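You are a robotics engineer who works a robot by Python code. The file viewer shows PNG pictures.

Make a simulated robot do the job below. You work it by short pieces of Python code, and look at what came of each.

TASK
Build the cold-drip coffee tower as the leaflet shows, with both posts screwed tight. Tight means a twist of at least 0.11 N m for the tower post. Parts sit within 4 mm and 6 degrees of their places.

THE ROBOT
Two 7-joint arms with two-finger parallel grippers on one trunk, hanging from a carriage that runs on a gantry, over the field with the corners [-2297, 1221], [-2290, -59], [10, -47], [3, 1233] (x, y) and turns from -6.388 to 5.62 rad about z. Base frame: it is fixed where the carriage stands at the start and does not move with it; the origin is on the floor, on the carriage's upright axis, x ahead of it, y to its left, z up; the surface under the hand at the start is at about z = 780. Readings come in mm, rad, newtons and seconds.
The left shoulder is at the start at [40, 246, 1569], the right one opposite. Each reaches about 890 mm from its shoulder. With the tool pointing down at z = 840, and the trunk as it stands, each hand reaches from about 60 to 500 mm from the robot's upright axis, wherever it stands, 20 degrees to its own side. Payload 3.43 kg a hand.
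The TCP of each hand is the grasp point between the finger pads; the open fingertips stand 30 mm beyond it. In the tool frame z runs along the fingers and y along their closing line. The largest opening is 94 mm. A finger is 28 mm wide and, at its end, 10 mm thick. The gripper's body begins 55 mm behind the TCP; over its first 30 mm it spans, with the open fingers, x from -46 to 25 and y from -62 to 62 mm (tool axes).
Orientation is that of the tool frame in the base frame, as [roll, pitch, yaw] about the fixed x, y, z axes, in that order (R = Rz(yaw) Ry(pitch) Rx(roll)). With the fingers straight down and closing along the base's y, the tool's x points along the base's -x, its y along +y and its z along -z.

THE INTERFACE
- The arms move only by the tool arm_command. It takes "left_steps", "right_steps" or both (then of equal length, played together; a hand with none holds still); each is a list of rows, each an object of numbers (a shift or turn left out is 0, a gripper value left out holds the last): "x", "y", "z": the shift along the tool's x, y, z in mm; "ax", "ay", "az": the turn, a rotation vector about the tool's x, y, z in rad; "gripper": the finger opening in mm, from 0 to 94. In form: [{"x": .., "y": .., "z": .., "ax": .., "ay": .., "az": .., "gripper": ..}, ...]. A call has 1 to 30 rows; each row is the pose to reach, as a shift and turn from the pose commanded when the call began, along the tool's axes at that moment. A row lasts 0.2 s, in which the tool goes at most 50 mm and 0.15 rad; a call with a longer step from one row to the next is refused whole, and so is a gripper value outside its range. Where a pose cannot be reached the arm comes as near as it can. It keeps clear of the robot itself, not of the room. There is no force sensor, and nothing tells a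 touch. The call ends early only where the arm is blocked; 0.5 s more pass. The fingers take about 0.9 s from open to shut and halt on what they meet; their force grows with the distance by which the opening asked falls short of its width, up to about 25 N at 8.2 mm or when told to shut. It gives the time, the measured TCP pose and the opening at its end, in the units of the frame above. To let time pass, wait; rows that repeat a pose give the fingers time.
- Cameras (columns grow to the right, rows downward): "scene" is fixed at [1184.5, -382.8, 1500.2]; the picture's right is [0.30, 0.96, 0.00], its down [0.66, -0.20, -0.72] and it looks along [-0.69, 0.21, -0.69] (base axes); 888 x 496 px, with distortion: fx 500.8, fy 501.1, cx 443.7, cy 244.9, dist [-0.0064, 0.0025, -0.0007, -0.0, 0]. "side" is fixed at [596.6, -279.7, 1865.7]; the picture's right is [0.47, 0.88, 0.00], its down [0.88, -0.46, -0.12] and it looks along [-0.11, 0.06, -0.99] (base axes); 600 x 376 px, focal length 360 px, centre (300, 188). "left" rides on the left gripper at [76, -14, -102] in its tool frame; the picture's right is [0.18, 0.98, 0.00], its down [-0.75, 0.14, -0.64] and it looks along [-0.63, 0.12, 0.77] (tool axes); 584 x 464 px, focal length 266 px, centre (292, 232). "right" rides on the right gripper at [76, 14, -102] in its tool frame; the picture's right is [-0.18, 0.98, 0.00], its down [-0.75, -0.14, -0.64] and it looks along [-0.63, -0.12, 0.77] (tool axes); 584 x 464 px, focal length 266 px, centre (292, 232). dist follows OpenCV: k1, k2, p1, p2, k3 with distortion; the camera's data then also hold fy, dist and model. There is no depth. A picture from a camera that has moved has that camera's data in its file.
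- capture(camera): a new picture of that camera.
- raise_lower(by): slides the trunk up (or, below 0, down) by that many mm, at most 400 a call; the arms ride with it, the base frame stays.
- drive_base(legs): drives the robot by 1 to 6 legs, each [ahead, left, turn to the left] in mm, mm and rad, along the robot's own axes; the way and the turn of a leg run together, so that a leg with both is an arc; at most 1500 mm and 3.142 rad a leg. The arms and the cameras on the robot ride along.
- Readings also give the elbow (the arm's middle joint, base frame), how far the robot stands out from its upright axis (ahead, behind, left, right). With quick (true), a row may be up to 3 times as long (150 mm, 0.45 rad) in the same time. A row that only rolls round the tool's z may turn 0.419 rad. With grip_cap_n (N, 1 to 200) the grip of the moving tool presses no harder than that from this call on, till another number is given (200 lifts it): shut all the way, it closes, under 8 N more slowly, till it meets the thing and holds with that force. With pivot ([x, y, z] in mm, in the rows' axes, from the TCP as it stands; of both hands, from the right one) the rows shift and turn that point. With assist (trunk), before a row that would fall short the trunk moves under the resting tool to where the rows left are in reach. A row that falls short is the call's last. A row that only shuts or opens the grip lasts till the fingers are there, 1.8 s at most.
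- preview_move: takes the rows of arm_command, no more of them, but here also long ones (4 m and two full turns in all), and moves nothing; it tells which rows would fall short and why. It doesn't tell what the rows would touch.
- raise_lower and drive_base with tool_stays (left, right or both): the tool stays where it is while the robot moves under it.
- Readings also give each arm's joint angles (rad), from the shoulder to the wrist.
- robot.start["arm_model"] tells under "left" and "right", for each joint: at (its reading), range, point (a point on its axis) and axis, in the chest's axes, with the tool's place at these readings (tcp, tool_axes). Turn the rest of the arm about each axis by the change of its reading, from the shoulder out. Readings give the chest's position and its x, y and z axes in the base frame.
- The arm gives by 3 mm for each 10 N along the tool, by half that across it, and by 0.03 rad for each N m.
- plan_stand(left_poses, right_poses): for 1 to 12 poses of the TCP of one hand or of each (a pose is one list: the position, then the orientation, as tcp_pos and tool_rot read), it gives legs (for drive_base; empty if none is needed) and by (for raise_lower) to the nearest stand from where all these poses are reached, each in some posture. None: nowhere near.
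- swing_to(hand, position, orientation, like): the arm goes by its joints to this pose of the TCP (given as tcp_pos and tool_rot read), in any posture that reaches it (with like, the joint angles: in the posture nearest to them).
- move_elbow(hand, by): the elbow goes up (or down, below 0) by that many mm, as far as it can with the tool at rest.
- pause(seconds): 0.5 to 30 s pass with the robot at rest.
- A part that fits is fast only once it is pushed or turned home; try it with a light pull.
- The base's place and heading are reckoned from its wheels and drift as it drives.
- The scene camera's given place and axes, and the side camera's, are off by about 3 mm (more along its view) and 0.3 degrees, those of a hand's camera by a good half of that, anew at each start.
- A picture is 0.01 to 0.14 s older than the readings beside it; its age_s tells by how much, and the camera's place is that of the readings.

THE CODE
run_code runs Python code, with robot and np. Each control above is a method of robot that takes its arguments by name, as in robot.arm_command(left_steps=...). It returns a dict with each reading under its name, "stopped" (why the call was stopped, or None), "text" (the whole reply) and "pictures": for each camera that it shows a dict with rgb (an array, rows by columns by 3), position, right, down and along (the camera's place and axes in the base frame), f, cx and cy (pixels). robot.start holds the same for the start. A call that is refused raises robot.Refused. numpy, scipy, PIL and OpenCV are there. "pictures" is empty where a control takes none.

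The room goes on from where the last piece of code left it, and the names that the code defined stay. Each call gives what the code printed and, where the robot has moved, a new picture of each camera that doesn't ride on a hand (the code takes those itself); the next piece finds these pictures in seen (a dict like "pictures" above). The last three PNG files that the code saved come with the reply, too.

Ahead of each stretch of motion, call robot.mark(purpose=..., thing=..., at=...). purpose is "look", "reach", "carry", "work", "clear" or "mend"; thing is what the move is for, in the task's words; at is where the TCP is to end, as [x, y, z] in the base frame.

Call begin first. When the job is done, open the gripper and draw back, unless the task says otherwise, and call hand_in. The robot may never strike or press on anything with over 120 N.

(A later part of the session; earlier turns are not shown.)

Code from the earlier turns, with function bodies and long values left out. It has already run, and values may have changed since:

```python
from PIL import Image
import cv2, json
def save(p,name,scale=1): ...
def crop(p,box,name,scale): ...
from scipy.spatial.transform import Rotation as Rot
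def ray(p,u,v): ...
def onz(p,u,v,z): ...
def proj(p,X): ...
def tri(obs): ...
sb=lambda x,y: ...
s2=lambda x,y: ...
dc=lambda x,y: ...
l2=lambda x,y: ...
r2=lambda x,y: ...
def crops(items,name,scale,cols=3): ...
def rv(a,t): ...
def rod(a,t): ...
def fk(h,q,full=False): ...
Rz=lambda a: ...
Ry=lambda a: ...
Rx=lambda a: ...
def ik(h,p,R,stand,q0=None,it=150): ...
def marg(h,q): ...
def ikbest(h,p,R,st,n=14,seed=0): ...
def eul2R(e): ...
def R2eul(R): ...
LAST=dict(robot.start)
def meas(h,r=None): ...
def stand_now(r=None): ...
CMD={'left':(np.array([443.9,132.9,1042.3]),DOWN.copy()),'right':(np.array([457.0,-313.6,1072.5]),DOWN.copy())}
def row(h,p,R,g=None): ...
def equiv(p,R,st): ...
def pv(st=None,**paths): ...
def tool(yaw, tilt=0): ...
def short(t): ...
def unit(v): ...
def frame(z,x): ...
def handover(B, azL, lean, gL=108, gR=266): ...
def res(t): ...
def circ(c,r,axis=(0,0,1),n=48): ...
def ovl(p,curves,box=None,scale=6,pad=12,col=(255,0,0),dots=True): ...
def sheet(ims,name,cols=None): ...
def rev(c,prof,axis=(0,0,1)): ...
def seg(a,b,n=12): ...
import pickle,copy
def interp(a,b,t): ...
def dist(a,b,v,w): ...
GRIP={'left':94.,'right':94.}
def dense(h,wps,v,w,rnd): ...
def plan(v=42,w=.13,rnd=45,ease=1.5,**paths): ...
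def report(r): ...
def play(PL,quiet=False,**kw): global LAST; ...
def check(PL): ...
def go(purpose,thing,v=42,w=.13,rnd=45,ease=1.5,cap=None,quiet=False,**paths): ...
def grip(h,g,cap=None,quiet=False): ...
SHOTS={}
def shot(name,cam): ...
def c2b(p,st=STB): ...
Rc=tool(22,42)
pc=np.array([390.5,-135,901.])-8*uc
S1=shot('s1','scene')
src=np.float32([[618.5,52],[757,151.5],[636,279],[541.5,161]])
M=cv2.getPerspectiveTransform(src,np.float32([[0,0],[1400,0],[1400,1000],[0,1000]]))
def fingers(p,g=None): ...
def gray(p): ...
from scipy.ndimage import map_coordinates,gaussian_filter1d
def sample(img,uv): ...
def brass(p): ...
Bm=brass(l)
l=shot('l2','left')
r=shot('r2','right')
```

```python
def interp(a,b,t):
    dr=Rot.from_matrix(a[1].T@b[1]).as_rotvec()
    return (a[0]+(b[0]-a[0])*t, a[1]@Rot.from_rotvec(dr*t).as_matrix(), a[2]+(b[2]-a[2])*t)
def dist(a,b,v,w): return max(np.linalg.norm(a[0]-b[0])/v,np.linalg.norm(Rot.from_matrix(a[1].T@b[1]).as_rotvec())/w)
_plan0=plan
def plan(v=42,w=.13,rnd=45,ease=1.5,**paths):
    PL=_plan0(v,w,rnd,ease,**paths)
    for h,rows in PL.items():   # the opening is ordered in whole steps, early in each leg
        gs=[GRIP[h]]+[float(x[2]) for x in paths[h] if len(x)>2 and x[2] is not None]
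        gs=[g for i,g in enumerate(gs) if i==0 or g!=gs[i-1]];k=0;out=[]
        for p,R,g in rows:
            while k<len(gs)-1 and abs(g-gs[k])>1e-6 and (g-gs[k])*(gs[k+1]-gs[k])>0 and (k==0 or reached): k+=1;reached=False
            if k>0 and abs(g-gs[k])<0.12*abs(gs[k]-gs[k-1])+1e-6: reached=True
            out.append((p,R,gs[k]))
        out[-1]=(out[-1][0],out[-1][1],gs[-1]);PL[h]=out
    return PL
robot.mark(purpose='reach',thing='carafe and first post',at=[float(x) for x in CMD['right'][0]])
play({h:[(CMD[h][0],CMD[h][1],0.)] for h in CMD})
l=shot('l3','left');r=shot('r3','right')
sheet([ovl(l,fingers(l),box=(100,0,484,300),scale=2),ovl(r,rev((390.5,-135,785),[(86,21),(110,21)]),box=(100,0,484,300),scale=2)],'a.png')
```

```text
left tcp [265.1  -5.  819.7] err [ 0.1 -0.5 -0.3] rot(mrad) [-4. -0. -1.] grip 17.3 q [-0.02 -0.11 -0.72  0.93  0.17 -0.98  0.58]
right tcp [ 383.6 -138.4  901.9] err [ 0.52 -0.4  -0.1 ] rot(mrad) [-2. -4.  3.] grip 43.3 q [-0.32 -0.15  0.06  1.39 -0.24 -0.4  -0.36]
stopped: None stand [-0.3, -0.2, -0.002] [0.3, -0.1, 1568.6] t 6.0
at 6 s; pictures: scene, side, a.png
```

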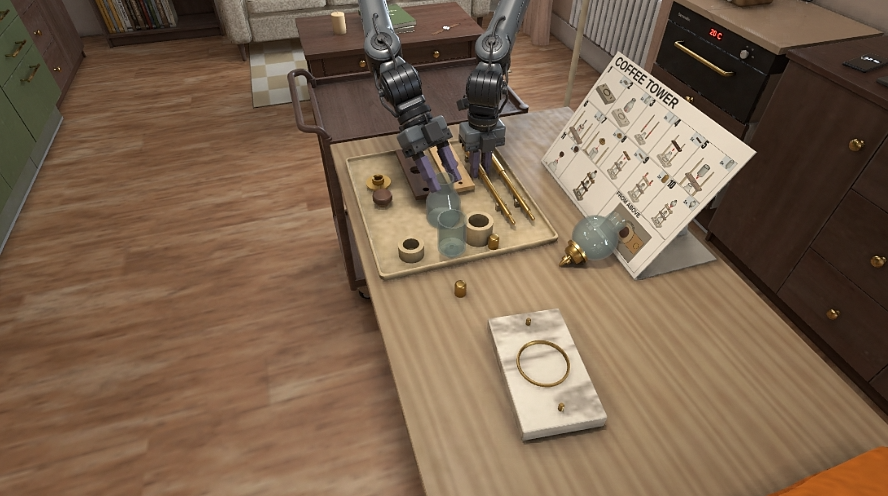

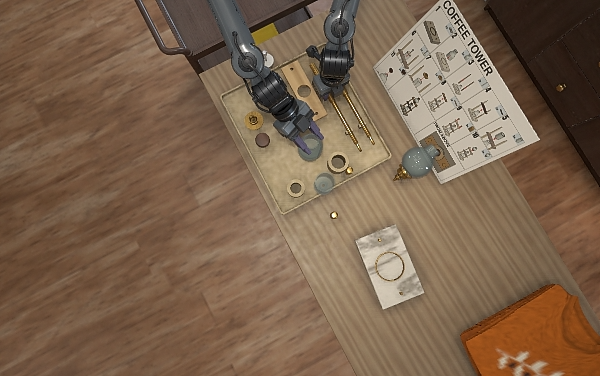

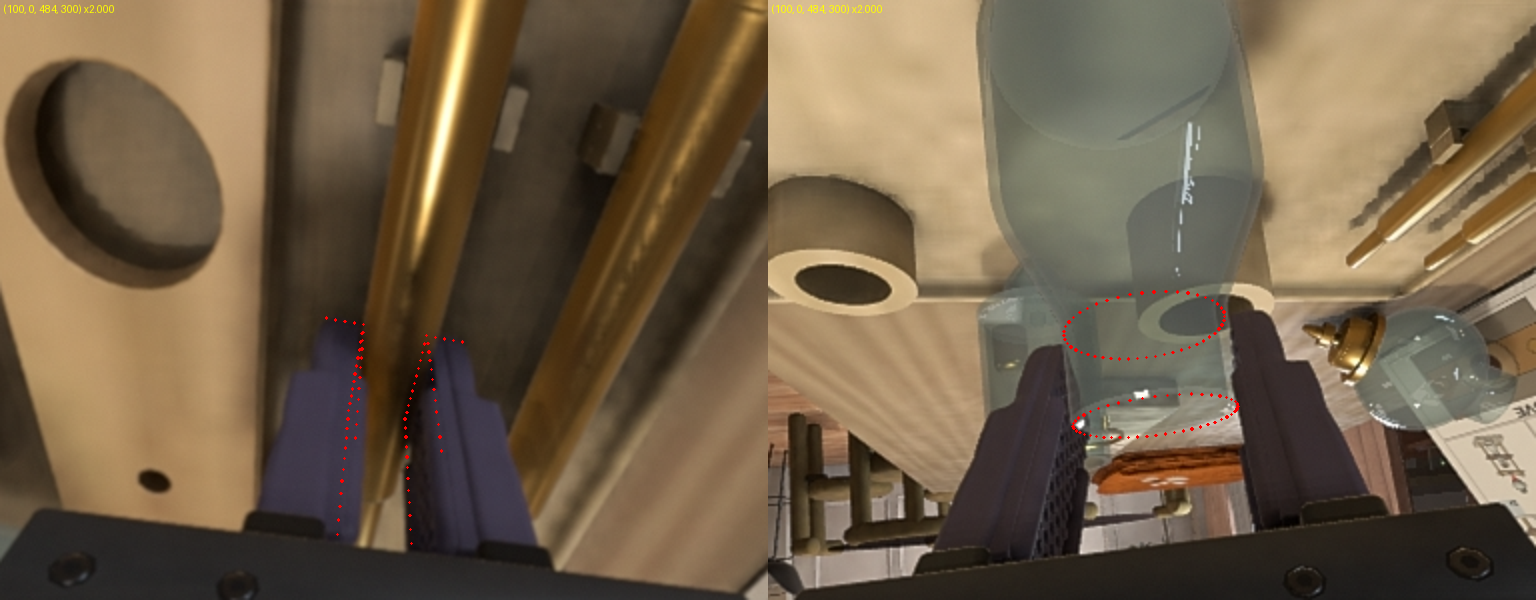

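```python
GRIPPOSE={'carafe':meas('right'),'postA':meas('left')}
(pL,RL),_,_=handover(np.array([318,-100,838.]),-55,0)
PL=plan(v=38,w=.12,left=[((265,-4.5,880),tool(0.3)),((275,-10,950),tool(-15,40)),(pL,RL)],
        right=[((383,-138,1035),Rc),((640,-140,1030),tool(12,42))],rnd=60)
print(check(PL))
for (p,R,g),(p2,R2,g2) in zip(PL['left'],PL['right']):
    c=p+R[:,2]*12;print(p.round(),'bot',(c+R[:,0]*110).round(),'tip',(c-R[:,0]*205).round(),'| R',p2.round(),'cam',(p2+R2@[76,14,-102]).round(),g,g2)
```

```text
(18, 'every row is in reach')
[265.  -4. 832.] bot [155.  -5. 820.] tip [470.  -3. 820.] | R [ 383. -138.  909.] cam [ 262. -172.  934.] 0.0 0.0
[265.  -5. 869.] bot [156.  -4. 853.] tip [471.  -6. 864.] | R [ 383. -138.  931.] cam [ 262. -172.  956.] 0.0 0.0
[267.  -6. 890.] bot [160.  -1. 863.] tip [471. -15. 908.] | R [ 383. -138.  953.] cam [ 262. -172.  978.] 0.0 0.0
[269.  -6. 905.] bot [165.   2. 866.] tip [469. -24. 944.] | R [ 383. -138.  975.] cam [ 262. -172. 1000.] 0.0 0.0
[270.  -7. 916.] bot [172.   5. 866.] tip [465. -32. 978.] | R [ 386. -138.  997.] cam [ 265. -172. 1022.] 0.0 0.0
[272.  -9. 926.] bot [181.   6. 865.] tip [ 458.  -41. 1008.] | R [ 395. -138. 1017.] cam [ 274. -171. 1042.] 0.0 0.0
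[274. -13. 933.] bot [191.   5. 863.] tip [ 449.  -50. 1035.] | R [ 413. -138. 1029.] cam [ 292. -169. 1054.] 0.0 0.0
[277. -17. 939.] bot [201.   1. 861.] tip [ 439.  -60. 1059.] | R [ 435. -138. 1034.] cam [ 313. -168. 1059.] 0.0 0.0
[280. -23. 943.] bot [213.  -4. 857.] tip [ 427.  -69. 1079.] | R [ 457. -139. 1034.] cam [ 334. -166. 1059.] 0.0 0.0
[284. -30. 946.] bot [226. -11. 854.] tip [ 415.  -78. 1096.] | R [ 479. -139. 1033.] cam [ 356. -165. 1058.] 0.0 0.0
[287. -37. 948.] bot [238. -19. 850.] tip [ 402.  -85. 1111.] | R [ 501. -139. 1033.] cam [ 377. -163. 1058.] 0.0 0.0
[291. -45. 948.] bot [251. -29. 846.] tip [ 389.  -91. 1122.] | R [ 523. -139. 1032.] cam [ 399. -161. 1057.] 0.0 0.0
[295. -53. 948.] bot [264. -41. 842.] tip [ 376.  -96. 1131.] | R [ 545. -139. 1032.] cam [ 421. -160. 1057.] 0.0 0.0
[298. -62. 947.] bot [277. -53. 839.] tip [ 362. -100. 1139.] | R [ 567. -139. 1031.] cam [ 442. -158. 1056.] 0.0 0.0
[302. -70. 947.] bot [290. -67. 837.] tip [ 349. -101. 1145.] | R [ 589. -140. 1031.] cam [ 464. -156. 1056.] 0.0 0.0
[306. -79. 947.] bot [302. -81. 836.] tip [ 335. -102. 1149.] | R [ 611. -140. 1031.] cam [ 486. -154. 1056.] 0.0 0.0
[310. -87. 946.] bot [314. -95. 836.] tip [ 322. -101. 1151.] | R [ 633. -140. 1030.] cam [ 508. -153. 1055.] 0.0 0.0
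[311. -90. 946.] bot [ 318. -100.  836.] tip [ 318. -100. 1151.] | R [ 640. -140. 1030.] cam [ 515. -152. 1055.] 0.0 0.0
at 6 s; pictures: scene, side
```

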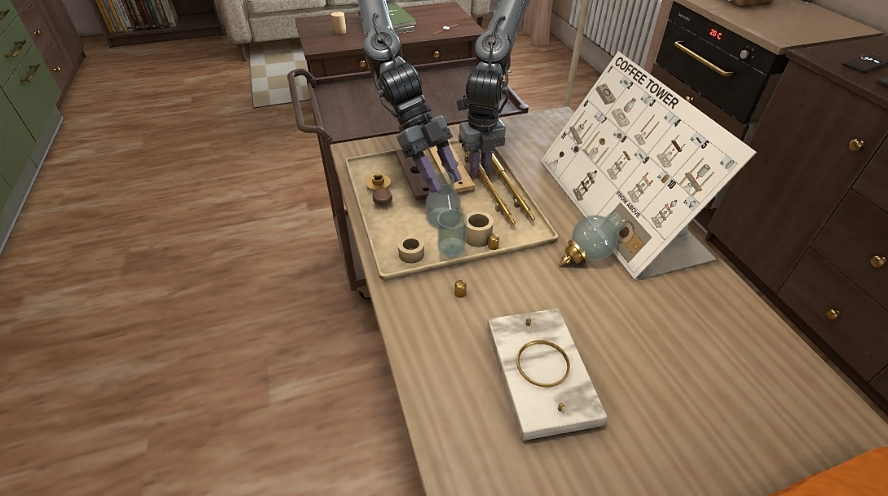

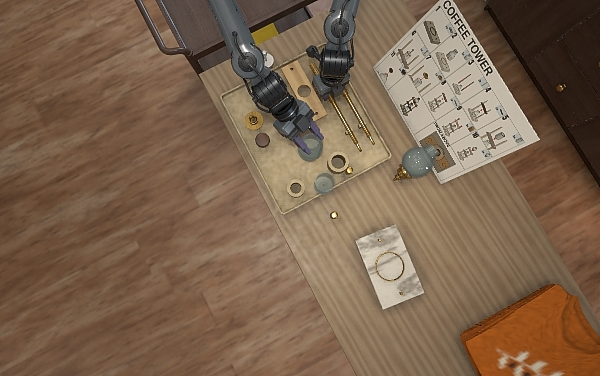

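```python
def segd(a,b,c,d):
    A=np.linspace(a,b,40)[:,None];B=np.linspace(c,d,40)[None];return np.linalg.norm(A-B,axis=2).min()
(pL,RL),_,_=handover(np.array([318,-90,838.]),-55,0)
PL=plan(v=38,w=.13,left=[((265,-4.5,880),tool(0.3)),((272,5,950),tool(2,65)),(pL,RL)],
        right=[((383,-138,1035),Rc),((640,-140,1030),tool(12,42))],rnd=60)
print(check(PL));q=LAST['right_joint angles'];mn=[]
for (p,R,g),(p2,R2,g2) in zip(PL['left'],PL['right']):
    c=p+R[:,2]*12;a,b=c+R[:,0]*110,c-R[:,0]*205
    q,_,_,pts=ik('right',p2,R2,stand_now(),q)
    mn.append((round(segd(a,b,pts[3],pts[5])-52),round(segd(a,b,p2,pts[5])-75),round(a[2])))
print(mn)
if min(min(m[:2]) for m in mn)>25:
    robot.mark(purpose='carry',thing='carafe and first post',at=[640,-140,1030]);play(PL)
    l=shot('l4','left');r=shot('r4','right');sheet([Image.fromarray(l['rgb']),Image.fromarray(r['rgb'])],'a.png')
```

```text
(19, 'every row is in reach')
[(241, 86, 820), (230, 76, 850), (231, 73, 854), (235, 71, 852), (236, 71, 850), (232, 69, 846), (217, 67, 844), (191, 67, 841), (161, 71, 840), (135, 73, 840), (114, 73, 840), (100, 72, 839), (88, 71, 839), (77, 73, 838), (67, 80, 837), (60, 93, 837), (56, 110, 836), (56, 131, 836), (57, 138, 836)]
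left tcp [310.6 -79.6 945.8] err [-0.52  0.57 -0.2 ] rot(mrad) [ 0.  2. -3.] grip 17.3 q [ 0.17 -0.04 -1.65  0.43  0.95  0.7   0.97]
right tcp [ 639.4 -139.3 1029. ] err [-0.6  0.7 -1. ] rot(mrad) [ 1. -1.  0.] grip 43.3 q [ 0.28 -0.15  0.    1.12 -0.01 -0.69 -0.21]
stopped: None stand [-0.3, -0.2, -0.002] [-0.7, 0.5, 1570.9] t 10.3
at 10 s; pictures: scene, side, a.png
```

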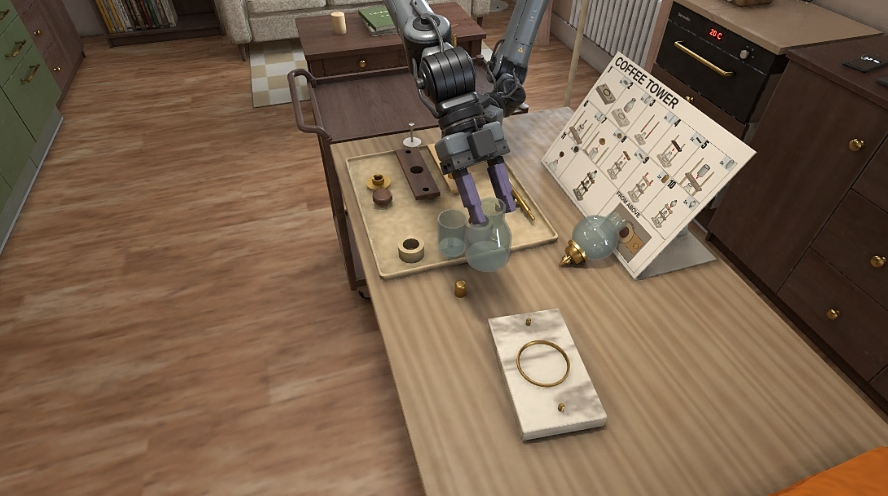

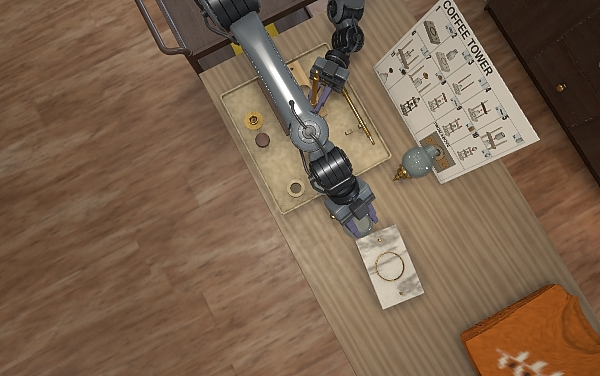

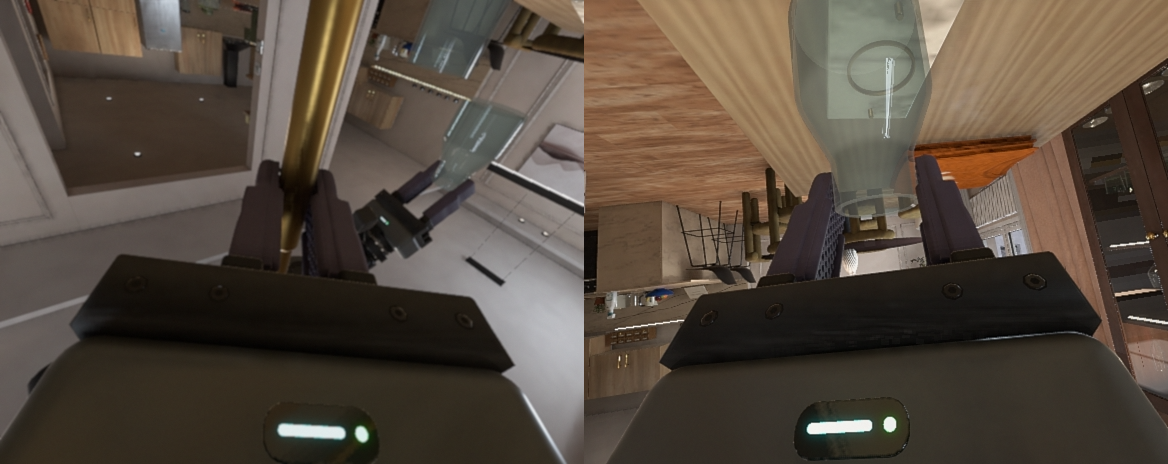

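```python
before=dict(LAST);st_before=stand_now()
robot.mark(purpose='carry',thing='carafe',at=[640,-140,1030])
r=robot.drive_base(legs=[[-10,-40,0.87]],tool_stays='right');LAST=r
print(r['text'])
r5=shot('r5','right');l5=shot('l5','left');sheet([Image.fromarray(SHOTS['r4']['rgb']),Image.fromarray(r5['rgb'])],'a.png')
```

```text
clock: 17.6
left_tcp_pos: [272.9, 142.8, 945.2]
left_tool_rot: [-2.32, 1.569, -2.425]
left_gripper_width: 17.3
left_joint angles: [0.18, -0.026, -1.674, 0.456, 0.967, 0.672, 0.974]
left_elbow: [-82.0, 170.3, 1235.8]
right_tcp_pos: [635.5, -151.2, 1028.6]
right_tool_rot: [3.14, 0.735, -2.95]
right_gripper_width: 43.3
right_joint angles: [-0.29, -0.103, 0.754, 1.756, -0.208, -0.723, 0.155]
right_elbow: [164.4, -217.0, 1238.2]
trunk travel left (down, up): [-722.0, 59.0]
robot x, y, heading: [7.4, -40.5, 0.85]
stands out: [373.0, 111.0, 305.0, 591.0]
chest position: [6.8, -40.6, 1567.9]
chest axes: [[0.6584, 0.7527, -0.0001], [-0.7527, 0.6584, 0.0001], [0.0001, 0.0, 1.0]]
at 18 s; pictures: scene, side, a.png
```

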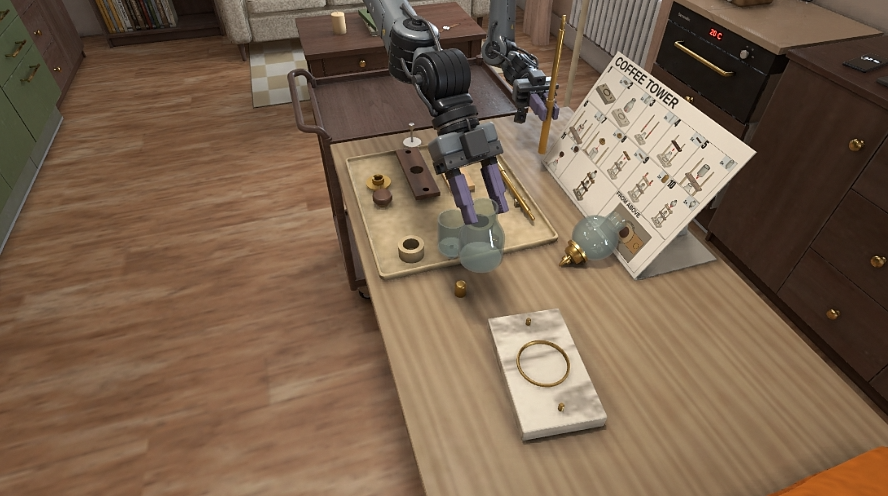

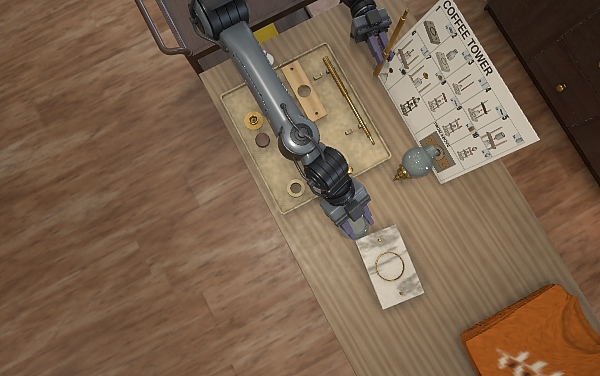

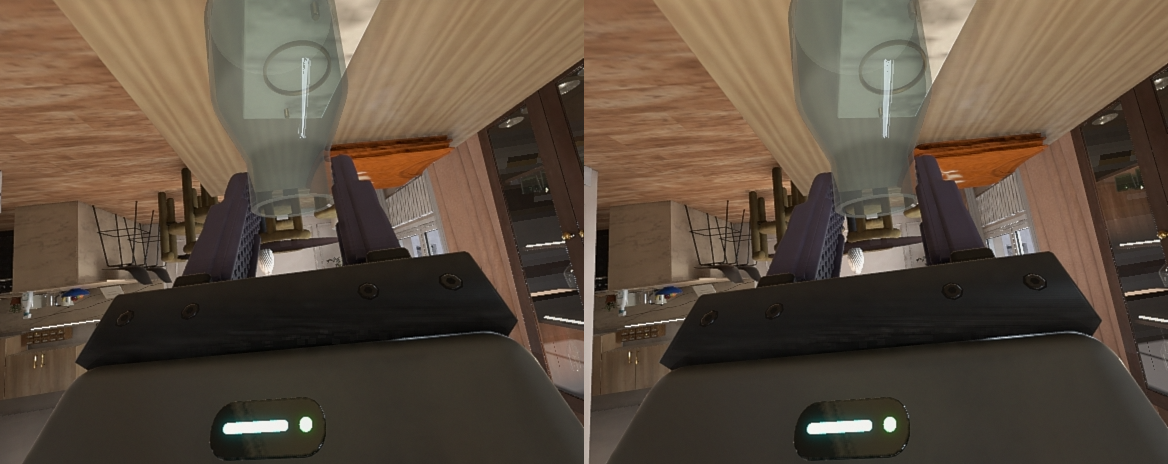

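```python
for h in CMD: CMD[h]=meas(h)
for n in('r5','l5'):SHOTS[n]['cmd']=None
def Rcam(p): return np.stack([p['right'],p['down'],p['along']],1)
for h in('left','right'):
    ns=[n for n,p in SHOTS.items() if p['cam']==h];A=[]
    for n in ns:
        p=SHOTS[n];t,R=p['tcp'];A.append(R.T@Rcam(p))
    Rm=Rot.from_matrix(np.array(A)).mean()
    for n,a in zip(ns,A):
        p=SHOTS[n];t,R=p['tcp'];x,y,z,th=p['stand'];pf,Rf=fk(h,p['q']);pf=Rz(th)@pf+[x,y,z];Rf=Rz(th)@Rf
        print(n,R.T@(p['position']-t),(Rot.from_matrix(a)*Rm.inv()).as_rotvec()*1000,'fk-read',pf-t,Rot.from_matrix(Rf@R.T).as_rotvec()*1000)
    print(np.array2string(Rm.as_matrix(),precision=4))
a=robot.capture(camera='right');b=robot.capture(camera='right')
print(a.keys(),a['pictures']['right']['position'],b['pictures']['right']['position'],np.abs(a['pictures']['right']['rgb'].astype(float)-b['pictures']['right']['rgb']).mean())
```

```text
left0 [  77.7   -14.7  -102.45] [-0.78  0.26 -0.28] fk-read [-0.24 -2.01 -1.62] [-0.61 -2.02 -0.11]
l1 [  77.48  -13.81 -102.26] [-1.91 -0.11  2.28] fk-read [-1.19  0.13 -0.85] [ 1.05  0.4  -3.73]
l2 [  76.87  -14.62 -102.55] [ 0.9  -1.19 -0.05] fk-read [-0.02 -1.08  0.14] [-0.84 -2.6  -3.42]
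l3 [  76.77  -14.62 -102.65] [ 0.57 -0.66  0.05] fk-read [ 0.08 -1.08  0.24] [-0.84 -2.6  -3.42]
l4 [  76.43  -13.79 -101.67] [ 0.39  1.94 -0.9 ] fk-read [ 0.08 -1.5  -0.17] [-0.27  0.31 -1.94]
l5 [  75.54  -13.03 -103.5 ] [ 0.83 -0.25 -1.1 ] fk-read [ 0.08 -1.67 -0.68] [ 0.96 -0.52 -6.37]
[[ 0.184  -0.7531 -0.6317]
 [ 0.9829  0.1418  0.1173]
 [ 0.0012 -0.6425  0.7663]]
right0 [  75.32   14.52 -100.48] [-0.15  1.19 -1.76] fk-read [-1.43 -0.33 -2.15] [ 0.96 -0.66  0.95]
r1 [  75.62   13.36 -102.06] [ 1.4  -0.84  1.61] fk-read [-1.04 -0.64  0.08] [-0.65  0.82 -4.29]
r2 [  76.11   13.3  -101.74] [ 0.9  -1.29 -1.  ] fk-read [-0.31 -0.77 -1.13] [-0.02 -0.19 -0.33]
r3 [  75.93   14.16 -101.49] [0.37 0.88 0.78] fk-read [-0.45 -1.13 -1.14] [-0.86  1.45 -4.71]
r4 [  76.46   12.24 -102.76] [-2.61  0.7  -0.2 ] fk-read [-1.02 -3.16  0.53] [ 1.48  1.05 -0.52]
r5 [  75.71   13.39 -100.91] [ 0.09 -0.63  0.57] fk-read [ 0.75 -2.11 -0.57] [ 0.32  1.48 -1.56]
[[-0.1835 -0.7546 -0.6301]
 [ 0.983  -0.1406 -0.1179]
 [ 0.0003 -0.641   0.7676]]
dict_keys(['stopped', 'text', 'taken', 'pictures']) [ 511.4 -161.8 1052.7] [ 511.4 -161.8 1052.7] 3.898644160368446
at 18 s; pictures: none, as the robot has not moved
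```

```python
import time
def orth(M): u,_,v=np.linalg.svd(M);return u@v
MR={'right':orth(np.array([[-0.1837,-0.7539,-0.6309],[0.983,-0.1412,-0.1176],[-0.0004,-0.6417,0.767]])),
    'left':orth(np.array([[0.1837,-0.7539,-0.6309],[0.983,0.1412,0.1176],[0.0004,-0.6417,0.767]]))}
MP={'right':np.array([76.3,13.9,-102.]),'left':np.array([76.3,-13.9,-102.])}
def RV(v): return Rot.from_rotvec(v).as_matrix()
def toolpose(p):
    if 'tp' not in p:
        h=p['cam'];t,R=p['tcp'];R2=orth(Rcam(p))@MR[h].T;Rm=orth(R+R2);t2=p['position']-Rm@MP[h]
        p['tp']=((t+t2)/2,Rm)
    return p['tp']
def shot(name,cam,n=4):
    rs=[robot.capture(camera=cam)['pictures'][cam] for _ in range(n)];p=rs[-1];p['cam']=cam
    p['rgb']=np.mean([x['rgb'] for x in rs],0).round().astype(np.uint8)
    if cam in CMD:
        p['tcp']=meas(cam);p['cmd']=copy.deepcopy(CMD[cam]);p['q']=LAST[cam+'_joint angles'];p['g']=LAST[cam+'_gripper_width']
    p['stand']=stand_now();SHOTS[name]=p;return p
shot('r5','right');shot('s2','scene');shot('d2','side')
V={};PRI={}
def par(n,v,s): v=np.atleast_1d(np.array(v,float));V[n]=v.copy();PRI[n]=(v.copy(),np.broadcast_to(np.array(s,float),v.shape).copy())
par('T',[0,0,0],[6,6,20])
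for c in('scene','side'):par(c,np.zeros(6),[2.2,2.2,3.5,4,4,4])
for c in CMD:par('m'+c,np.zeros(6),[1.3]*3+[2.3]*3)
def cam(n,V=V):
    p=SHOTS[n];c=p['cam']
    if c in CMD:
        t,R=toolpose(p);d=V.get('n'+n,np.zeros(6));t=t+d[:3];R=RV(d[3:]/1000)@R;m=V['m'+c]
        pos=t+R@(MP[c]+m[:3]);Rc_=R@MR[c]@RV(m[3:]/1000);old=p['stand'][3]<.4
    else:
        m=V[c];R0_=orth(Rcam(p));pos=p['position']+R0_@m[:3];Rc_=R0_@RV(m[3:]/1000);old=True;t=R=None
    if old:
        Q=Rz(V['T'][2]/1000);o=np.r_[V['T'][:2],0];pos=Q@pos+o;Rc_=Q@Rc_
        if t is not None:t=Q@t+o;R=Q@R
    q={k:p[k] for k in('f','cx','cy','fy','dist','rgb','g','cam') if k in p}
    q.update(position=pos,right=Rc_[:,0],down=Rc_[:,1],along=Rc_[:,2],tcp=(t,R));return q
TT=np.linspace(0,2*np.pi,36,endpoint=False);UC=np.stack([np.cos(TT),np.sin(TT),0*TT],1)
def loc(pose,X): return np.atleast_2d(X)@Rz(pose[3]/1000).T+pose[:3]
CUR={}
def addrect(n,posen,dimn):
    for k,(a,b) in enumerate([((-1,-1),(1,-1)),((1,-1),(1,1)),((1,1),(-1,1)),((-1,1),(-1,-1))]):
        L_=np.c_[seg(a,b,22)[2:-2],np.zeros(18)]
        CUR[f'{n}e{k}']=(lambda V,C,L_=L_:loc(V[posen],L_*np.r_[V[dimn][:2],0]),[posen,dimn])
for n,c in(('dark',[221,-151.5,804,10]),('light',[221,-68,804,8])):
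    par(n,c,[30,30,30,100]);par(n+'d',[99,27,16 if n=='dark' else 21,7.2 if n=='dark' else 5],5);addrect(n,n,n+'d')
    CUR[n+'c']=(lambda V,C,n=n:loc(V[n],UC*V[n+'d'][2]),[n,n+'d'])
    for k,s in(('1',-1),('2',1)):CUR[n+k]=(lambda V,C,n=n,s=s:loc(V[n],UC[::2]*V[n+'d'][3]+[s*V['sp'][0],0,0]),[n,n+'d','sp'])
par('sp',[80],3)
for n,c in(('rs',[477,-230,815,26,16]),('rb',[467,-85,832,31,21])):
    par(n,c,20)
    for k in(3,4):CUR[n+'oi'[k-3]]=(lambda V,C,n=n,k=k:UC*V[n][k]+V[n][:3],[n])
par('base',[803,-97.5,806,-120],[30,30,30,100]);par('based',[104.5,64,41,11],5);addrect('base','base','based')
CUR['ring']=(lambda V,C:loc(V['base'],UC*V['based'][2]+[0,0,2]),['base','based'])
par('scr',[22,-62,22,43],8);par('tip',[14,30,1],[1,1,1.5])
def tl(C,X): t,R=C['tcp'];return np.atleast_2d(X)@R.T+t
PT=[]   # (shot, fn, params, uv, sigma)
for n,uv in(('l1',[(271,569),(437,587),(795,627),(928,641)]),('r1',[(249,636),(380,621),(736,581),(901,564)])):
    PT.append((n,lambda V,C:tl(C,[[V['scr'][0],y,V['scr'][1]] for y in(-V['scr'][3],-V['scr'][2],V['scr'][2],V['scr'][3])]),['scr'],np.array(uv)/2,.7))
ft=lambda sx,sy:(lambda V,C:tl(C,[[a*V['tip'][0],b*(C['g']/2+V['tip'][2]),V['tip'][1]] for a,b in zip(sx,sy)]))
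PT.append(('l1',ft((1,1,-1),(-1,1,1)),['tip'],np.array([(293,143),(680,208),(614,412)])/5+[200,130],1.))
PT.append(('r1',ft((1,-1,1,-1),(-1,-1,1,1)),['tip'],np.array([(224,231),(298,422),(884,114),(888,350)])/5+[180,130],1.))
EDG={};EPI=[]
def track(n,c,w=3.,mask=None,mode='edge'):
    C=cam(n);X=CUR[c][0](V,C);uv=proj(C,X);tg=np.gradient(uv,axis=0);nr=np.c_[tg[:,1],-tg[:,0]];nr/=np.linalg.norm(nr,axis=1)[:,None]
    H,W=C['rgb'].shape[:2];ok=(uv[:,0]>4)&(uv[:,0]<W-4)&(uv[:,1]>4)&(uv[:,1]<H-4)&((X-C['position'])@C['along']>20)
    if C['cam'] in CMD: ok&=uv[:,1]<(252+(uv[:,0]-119)*.123 if C['cam']=='left' else 293-(uv[:,0]-116)*.123)
    if mask is not None: ok&=mask(uv)
    s=np.arange(-w-3,w+3.01,.1);img=C['rgb'].astype(float);tn=np.c_[-nr[:,1],nr[:,0]]
    pr=sum(sample(img,uv[:,None]+s[None,:,None]*nr[:,None]+k*tn[:,None]) for k in(-.7,0,.7))/3
    if C['cam'] in CMD:
        mid=pr[:,20:-20];ok&=~((mid[...,2]>mid[...,0]+6)&(mid[...,2]>mid[...,1]+12)).any(1)
    if mode=='edge':g=np.linalg.norm(gaussian_filter1d(pr,5,axis=1,order=1),axis=2)*10
    else:g=np.maximum(gaussian_filter1d(pr[...,2],9,axis=1,order=2),0)*100
    g[:,abs(s)>w]=0;i=(g*np.exp(-.5*(s/(w*.9))**2)).argmax(1)
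    i=np.array([j-4+g[k,j-4:j+5].argmax() for k,j in enumerate(np.clip(i,4,len(s)-5))])
    ok&=(g[np.arange(len(i)),i]>(6 if mode=='edge' else 2))&(abs(s[i])<w-.15)
    if ok.sum()>=4:EDG[n,c]=(np.where(ok)[0],(uv+s[i][:,None]*nr)[ok],nr[ok])
    else:EDG.pop((n,c),None)
def blocks():
    B=[]
    for (n,c),(i,t,nr) in EDG.items():
        sg=.3*np.sqrt(max(1,len(i)/6));B.append((n,CUR[c][1],lambda V,C,c=c,i=i,t=t,nr=nr,sg=sg:((proj(C,CUR[c][0](V,C)[i])-t)*nr).sum(1)/sg,(n,c),sg))
    for k,(n,f,ps,uv,sg) in enumerate(PT):B.append((n,ps,lambda V,C,f=f,uv=uv,sg=sg:(proj(C,f(V,C))-uv).ravel()/sg,(n,'pt%d'%k),sg))
    return B
def camdeps(n):
    c=SHOTS[n]['cam']
    if c in CMD:
        if 'n'+n not in V:par('n'+n,np.zeros(6),[.4]*3+[.8]*3)
        return ['T','m'+c,'n'+n]
    return ['T',c]
def rays(C,uv):
    d=np.c_[(uv[:,0]-C['cx'])/C['f'],(uv[:,1]-C['cy'])/C['f'],np.ones(len(uv))]@Rcam(C).T;return d/np.linalg.norm(d,axis=1)[:,None]
COV={}
def solve(it=4,free=None,verbose=False):
    Bs=[(camdeps(n)+ps,(lambda V,n=n,f=f:f(V,cam(n,V))),tag,sg) for n,ps,f,tag,sg in blocks()]
    for a,b,ua,ub,sg in EPI:
        def f(V,a=a,b=b,ua=ua,ub=ub,sg=sg):
            A,B=cam(a,V),cam(b,V);nn=np.cross(B['position']-A['position'],rays(A,ua));nn/=np.linalg.norm(nn,axis=1)[:,None]
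            return (nn*rays(B,ub)).sum(1)*266/sg
        Bs.append((list(dict.fromkeys(camdeps(a)+camdeps(b))),f,(a,b),sg))
    used=sorted({k for b in Bs for k in b[0] if free is None or free(k)});off={};N=0
    for k in used:off[k]=N;N+=len(V[k])
    for _ in range(it):
        H=np.zeros((N,N));g=np.zeros(N);info={}
        for k in used:
            sl=slice(off[k],off[k]+len(V[k]));w=1/PRI[k][1]**2;H[sl,sl]+=np.diag(w);g[sl]+=w*(V[k]-PRI[k][0])
        for ps,f,tag,sg in Bs:
            ps=[k for k in dict.fromkeys(ps) if k in off]
            if not ps:continue
            r0=f(V);J=[];ix=[]
            for k in ps:
                for j in range(len(V[k])):
                    V[k][j]+=.01;J.append((f(V)-r0)/.01);V[k][j]-=.01;ix.append(off[k]+j)
            J=np.array(J).T;w=1/(1+(r0*sg/(.7 if not str(tag[1]).startswith('pt') else 3*sg))**2)
            H[np.ix_(ix,ix)]+=J.T@(J*w[:,None]);g[ix]+=J.T@(w*r0);info[tag]=(len(r0),round(float(np.median(abs(r0*sg))),2))
        d=-np.linalg.solve(H,g)
        for k in used:V[k]+=d[off[k]:off[k]+len(V[k])]
    sd=np.sqrt(np.diag(np.linalg.inv(H)))
    for k in used:COV[k]=sd[off[k]:off[k]+len(V[k])]
    if verbose:print({f'{a}:{b}':v for (a,b),v in info.items() if v[1]>.4})
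def show(*ks):
    for k in ks:print(k,V[k],'+-',COV.get(k))
shelfc=lambda n:[n+k for k in('c','1','2')]
SEL={'scene0':shelfc('dark')+shelfc('light')+['rsi','rbi'],'side0':shelfc('dark')+shelfc('light')+['rsi','rbi','rso']+['basee%d'%k for k in range(4)],
 's2':['basee2','basee3','basee1','basee0'],
 'left0':['rbi','rbo'],'right0':['rsi','rbi','rso','rbo'],'l1':['darkc','dark2','lightc','light2'],'l2':['lightc','light2'],'r1':['rsi','rso'],'r2':['rsi','rso','rbi'],'r4':['basee0','basee1'],'r5':['basee0','basee1']}
RID={'scene0':['ring'],'side0':['ring'],'r4':['ring'],'r5':['ring']}
def retrack(w,names=None):
    for n,cs in SEL.items():
        if names is None or n in names:
            for c in cs:track(n,c,w*(1.6 if SHOTS[n]['cam'] in CMD else .8))
    for n,cs in RID.items():
        if names is None or n in names:
            for c in cs:track(n,c,w*(1.6 if SHOTS[n]['cam'] in CMD else .8),mode='ridge')
t0=time.time()
for w in(3.5,2.5,1.5):retrack(w);solve(3,verbose=w<2)
print(time.time()-t0)
show('T','scene','side','mleft','mright','dark','darkd','light','lightd','sp','rs','rb','base','based','scr','tip')
def view(n,cs=None,extra=[],**kw):
    C=cam(n);cs=cs if cs is not None else SEL.get(n,[])+RID.get(n,[]);return ovl(C,[CUR[c][0](V,C) for c in cs]+extra,**kw)
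sheet([view('r5',box=(220,0,380,140),scale=4.5),view('l1',box=(0,0,280,210),scale=3),view('s2',['ring']+SEL['s2'],scale=630),view('side0',shelfc('dark')+shelfc('light'),scale=630)],'a.png',2)
```

```text
{'r1:pt3': (8, 0.43)}
4.94541072845459
T [-2.88 -0.22  0.37] +- [0.92 2.7  3.39]
scene [ 2.2   0.49  0.29  0.47  0.39 -1.96] +- [1.5  1.43 1.99 1.35 1.46 1.75]
side [-0.02 -0.66  3.6  -1.68  1.63 -0.03] +- [1.89 1.77 1.41 1.62 1.79 1.16]
mleft [-0.46 -0.64  0.82 -2.06 -0.39  0.51] +- [0.5  0.29 0.57 1.53 1.47 1.35]
mright [-0.68  0.07 -0.16  3.33 -3.04 -1.8 ] +- [0.49 0.29 0.54 1.25 1.53 1.27]
dark [ 222.27 -150.73  805.25    6.57] +- [1.04 1.96 0.64 4.04]
darkd [99.   27.   15.83  6.94] +- [5.   5.   0.08 0.09]
light [221.83 -67.89 805.08   6.35] +- [1.02 1.96 0.63 3.8 ]
lightd [99.   27.   20.58  4.42] +- [5.   5.   0.07 0.06]
sp [80.04] +- [0.19]
rs [ 475.63 -229.41  813.59   25.99   16.17] +- [1.09 1.19 0.57 0.09 0.08]
rb [466.79 -84.31 831.15  30.12  20.63] +- [1.02 1.22 0.53 0.1  0.08]
base [ 801.62  -95.74  807.52 -114.26] +- [1.08 0.63 0.81 3.27]
based [104.81  64.41  40.06  11.  ] +- [0.26 0.19 0.15 5.  ]
scr [ 23.53 -63.54  21.95  40.06] +- [0.83 0.76 0.37 0.66]
tip [13.85 29.92  0.93] +- [0.26 0.79 0.27]
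at 18 s; pictures: a.png
```

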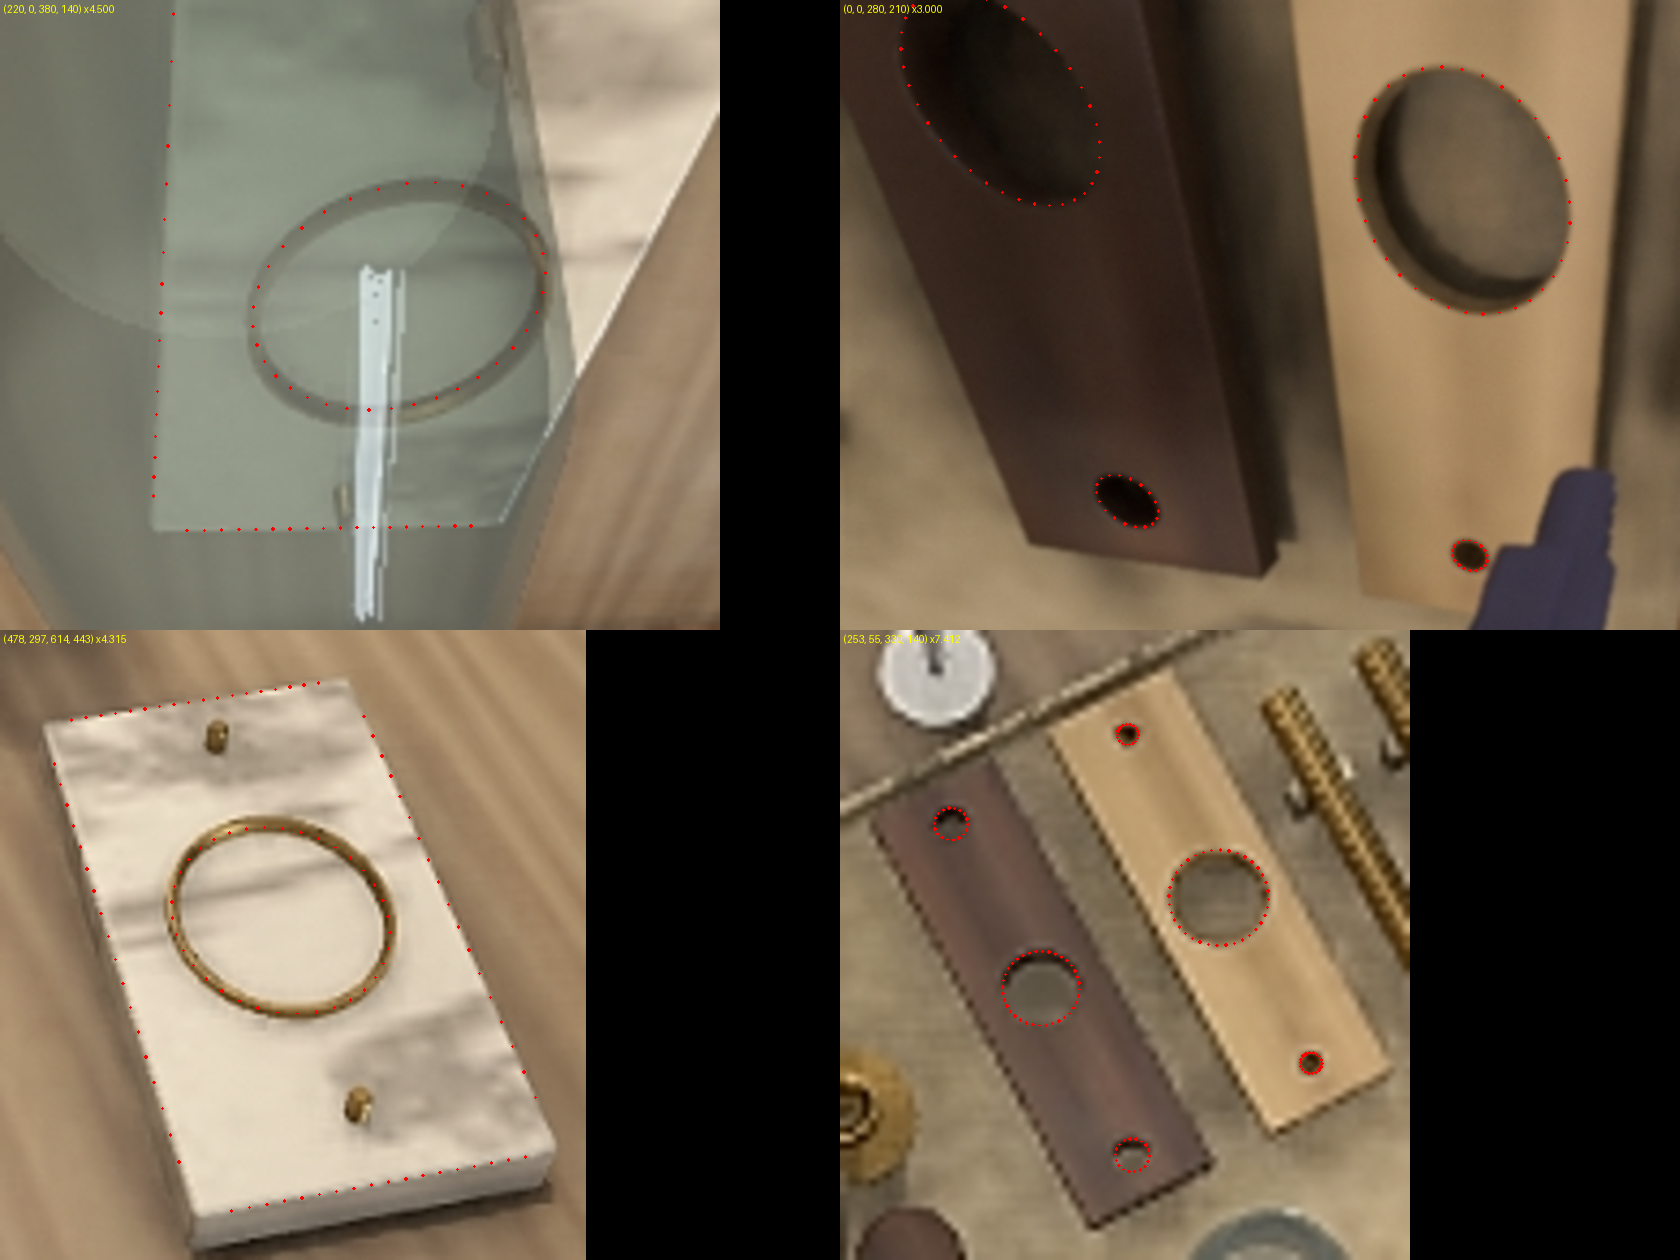

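```python
par('based',[104.8,64.4,41.5,2.5],[3,3,3,.7])
CUR['ring']=(lambda V,C:loc(V['base'],UC*V['based'][2]+[0,0,V['based'][3]]),['base','based'])
_track0=track
def track(n,c,w=3.,mask=None,mode='edge'):
    if mode=='edge':return _track0(n,c,w,mask)
    C=cam(n);X=CUR[c][0](V,C);uv=proj(C,X);tg=np.gradient(uv,axis=0);nr=np.c_[tg[:,1],-tg[:,0]];nr/=np.linalg.norm(nr,axis=1)[:,None]
    H,W=C['rgb'].shape[:2];ok=(uv[:,0]>4)&(uv[:,0]<W-4)&(uv[:,1]>4)&(uv[:,1]<H-4)
    if C['cam'] in CMD: ok&=uv[:,1]<(252+(uv[:,0]-119)*.123 if C['cam']=='left' else 293-(uv[:,0]-116)*.123)
    hw=2.3*C['f']/np.mean((X-C['position'])@C['along'])
    s=np.arange(-w-hw-3,w+hw+3.01,.1);pr=sample(C['rgb'][...,2],uv[:,None]+s[None,:,None]*nr[:,None])
    g=gaussian_filter1d(pr,5,axis=1,order=1)*10;t=[];
    for k in range(len(uv)):
        m1=abs(s+hw)<w+.5;m2=abs(s-hw)<w+.5;a=s[m1][g[k,m1].argmin()];b=s[m2][g[k,m2].argmax()]
        ok[k]&=(g[k,m1].min()<-3)&(g[k,m2].max()>3)&(hw<b-a<3.3*hw+1);t.append((a+b)/2)
    if ok.sum()>=4:EDG[n,c]=(np.where(ok)[0],(uv+np.array(t)[:,None]*nr)[ok],nr[ok])
def match(a,b,maskfn=None,N=60):
    A,B=[cv2.cvtColor(SHOTS[k]['rgb'],cv2.COLOR_RGB2GRAY) for k in(a,b)]
    m=np.zeros(A.shape,np.uint8);m[8:-8,8:-8]=255
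    cv2.fillPoly(m,[np.array([(60,380),(105,280),(170,270),(215,160),(195,0),(360,0),(370,150),(420,240),(485,240),(530,320),(584,420),(584,464),(20,464)])],0)
    p=cv2.goodFeaturesToTrack(A,N,.02,14,mask=m);q,st,_=cv2.calcOpticalFlowPyrLK(A,B,p,None,winSize=(15,15),maxLevel=2)
    pb,_,_=cv2.calcOpticalFlowPyrLK(B,A,q,None,winSize=(15,15),maxLevel=2);ok=(st[:,0]==1)&(np.linalg.norm(pb-p,axis=2)[:,0]<.1)
    return p[ok,0].astype(float)+.5,q[ok,0].astype(float)+.5
ua,ub=match('r4','r5');EPI[:]=[('r4','r5',ua,ub,.5)];print(len(ua))
for w in(2,1.5):retrack(w);solve(3,verbose=w<2)
show('T','scene','side','mleft','mright','dark','light','base','based')
def studs(h=12,r=4):return [loc(V['base'],UC[::2]*r+[s*80,0,z]) for s in(-1,1) for z in(0,h)]
sheet([view('r5',extra=studs(),box=(220,0,380,140),scale=4.5),view('s2',['ring'],extra=studs(),scale=630),view('side0',['ring'],extra=studs(),scale=630)],'a.png')
```

```text
35
{}
T [-2.17  0.23 -0.44] +- [0.78 1.64 2.02]
scene [ 1.96  0.42 -0.13  0.4   0.8  -3.46] +- [1.49 1.43 1.99 1.34 1.45 1.75]
side [ 0.04 -0.35  2.34 -1.7   1.79 -0.7 ] +- [1.89 1.77 1.42 1.62 1.79 1.14]
mleft [-0.3  -0.68  0.7  -2.59 -0.09  0.04] +- [0.5  0.29 0.57 1.54 1.47 1.35]
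mright [-0.35  0.02 -0.22  0.97 -2.06 -2.47] +- [0.5  0.29 0.54 1.34 1.52 1.27]
dark [ 222.95 -150.52  805.26    5.75] +- [0.94 1.27 0.64 3.05]
light [222.47 -67.63 805.17   5.94] +- [0.92 1.25 0.63 2.72]
base [ 802.79  -95.77  808.55 -114.06] +- [1.04 0.62 0.83 2.43]
based [104.62  64.49  40.19   3.01] +- [0.26 0.18 0.14 0.24]
at 18 s; pictures: none, as the robot has not moved
```

View /workdir/runs/start0/a.png

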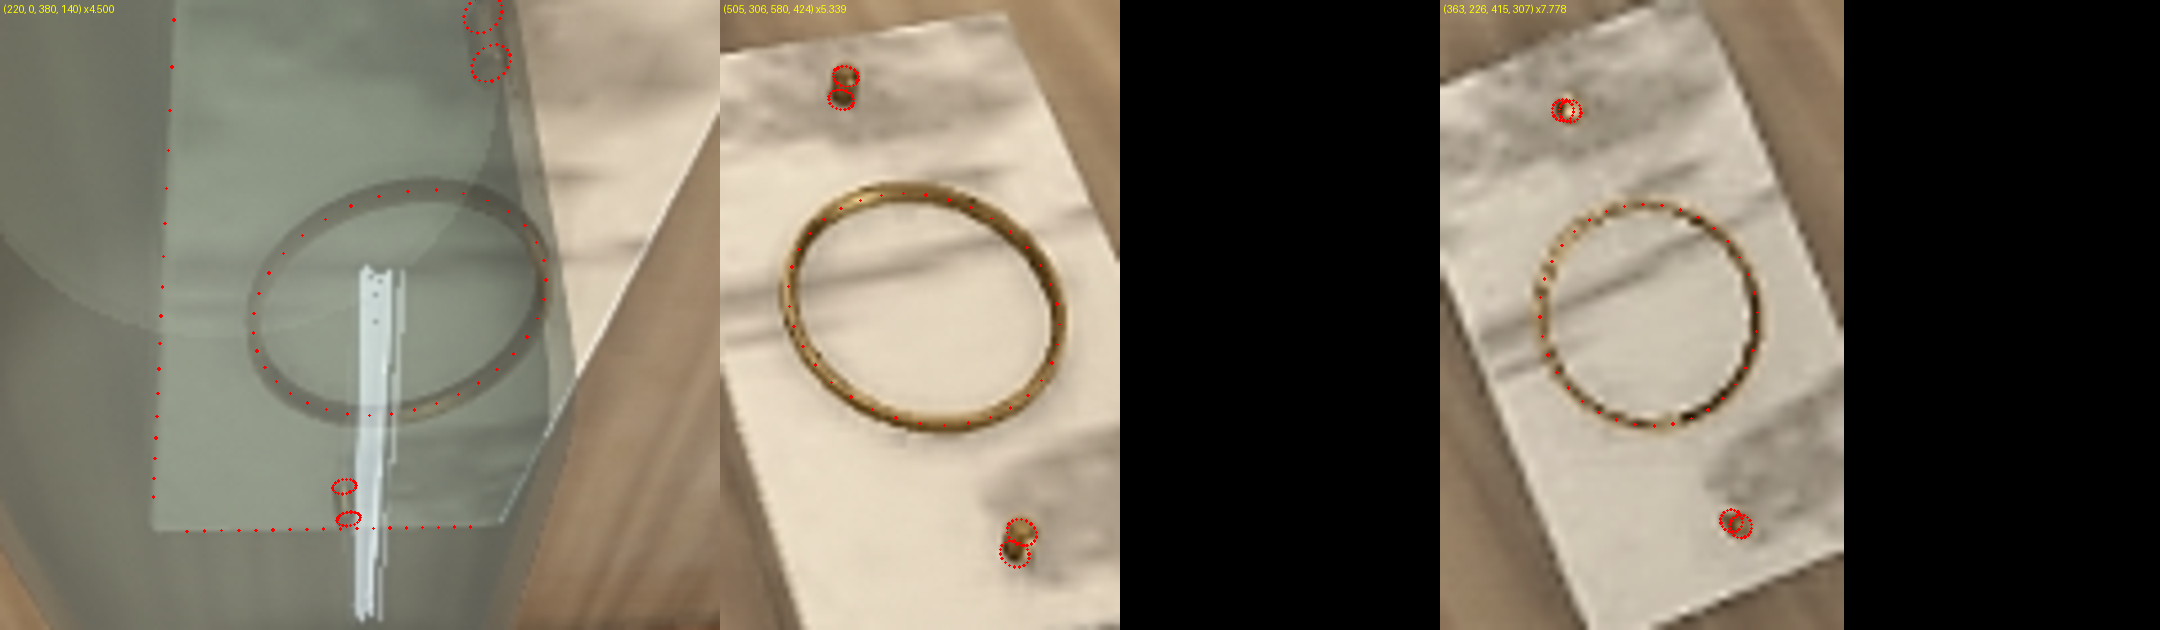

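```python
par('tray',[785],6);par('table',[782],6)
def arc(C,c,r,front=True,span=1.1,n=18):
    d=C['position'][:2]-c[:2];a=np.arctan2(d[1],d[0])+(0 if front else np.pi)+np.linspace(-span,span,n)
    return c+r*np.c_[np.cos(a),np.sin(a),0*a]
CUR['rsb']=(lambda V,C:arc(C,np.r_[V['rs'][:2],V['tray']],V['rs'][3]),['rs','tray'])
CUR['rbb']=(lambda V,C:arc(C,np.r_[V['rb'][:2],V['tray']],V['rb'][3]),['rb','tray'])
for n in('r1','r2','scene0'):SEL[n]=SEL[n]+['rsb']
SEL['right0']+=['rbb']
# carafe in the hand: bottom centre and lean in the frame of the hand at the grasp
t3,R3=cam('r3')['tcp']
par('car',[388.5,-135,785,0,0],[5,5,1.5,10,10]);par('card',[36.5,21.7,110,33.5,3],[2,.5,3,3,2])
def carX(V,n,X):
    t,R=cam(n,V)['tcp'];c=V['car'];Y=X@RV([c[3]/1000,c[4]/1000,0]).T+c[:3];return (Y-t3)@R3@R.T+t
def silh(Cn,Pt,r,side):
    a=unit(Pt[-1]-Pt[0]);o=[]
    for p in Pt:
        d=p-Cn['position'];d=d-a*(d@a);L=np.linalg.norm(d);d/=L;o.append(p+r*(side*np.cross(a,d)*np.sqrt(1-(r/L)**2)-d*r/L))
    return np.array(o)
CUR['carrim']=(lambda V,C:carX(V,'r5',UC*V['card'][1]+[0,0,V['card'][2]]),['car','card','nr5'])
for s in(-1,1):
    CUR['carb%d'%s]=(lambda V,C,s=s:silh(C,carX(V,'r5',seg([0,0,5],[0,0,48],8)),V['card'][0],s),['car','card','nr5'])
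    CUR['carn%d'%s]=(lambda V,C,s=s:silh(C,carX(V,'r5',seg([0,0,90],[0,0,106],6)),V['card'][1],s),['car','card','nr5'])
CUR['carbot']=(lambda V,C:arc(C,carX(V,'r5',np.zeros((1,3)))[0],V['card'][0]),['car','card','nr5'])
SEL['r5']+=['carb1','carb-1','carn1','carn-1'];SEL['s2']+=['carb1','carb-1','carbot']
for w in(2.5,1.5):retrack(w,['r1','r2','scene0','right0','r5','s2']);solve(3,verbose=w<2)
show('tray','car','card','base')
sheet([view('r5',['carrim','carb1','carb-1','carn1','carn-1'],box=(190,0,370,230),scale=3.5),view('s2',['carrim','carb1','carb-1','carbot'],scale=800),view('r2',['rsb','rso'],scale=500)],'a.png')
```

```text
{'r1:pt3': (8, 0.44)}
tray [785.75] +- [0.56]
car [ 387.53 -135.64  786.56   -4.72    6.49] +- [0.71 0.3  0.92 2.33 6.72]
card [ 36.44  21.66 110.    33.5    3.  ] +- [0.15 0.13 3.   3.   2.  ]
base [ 802.95  -95.93  808.33 -113.49] +- [0.96 0.6  0.78 2.38]
at 18 s; pictures: a.png
```

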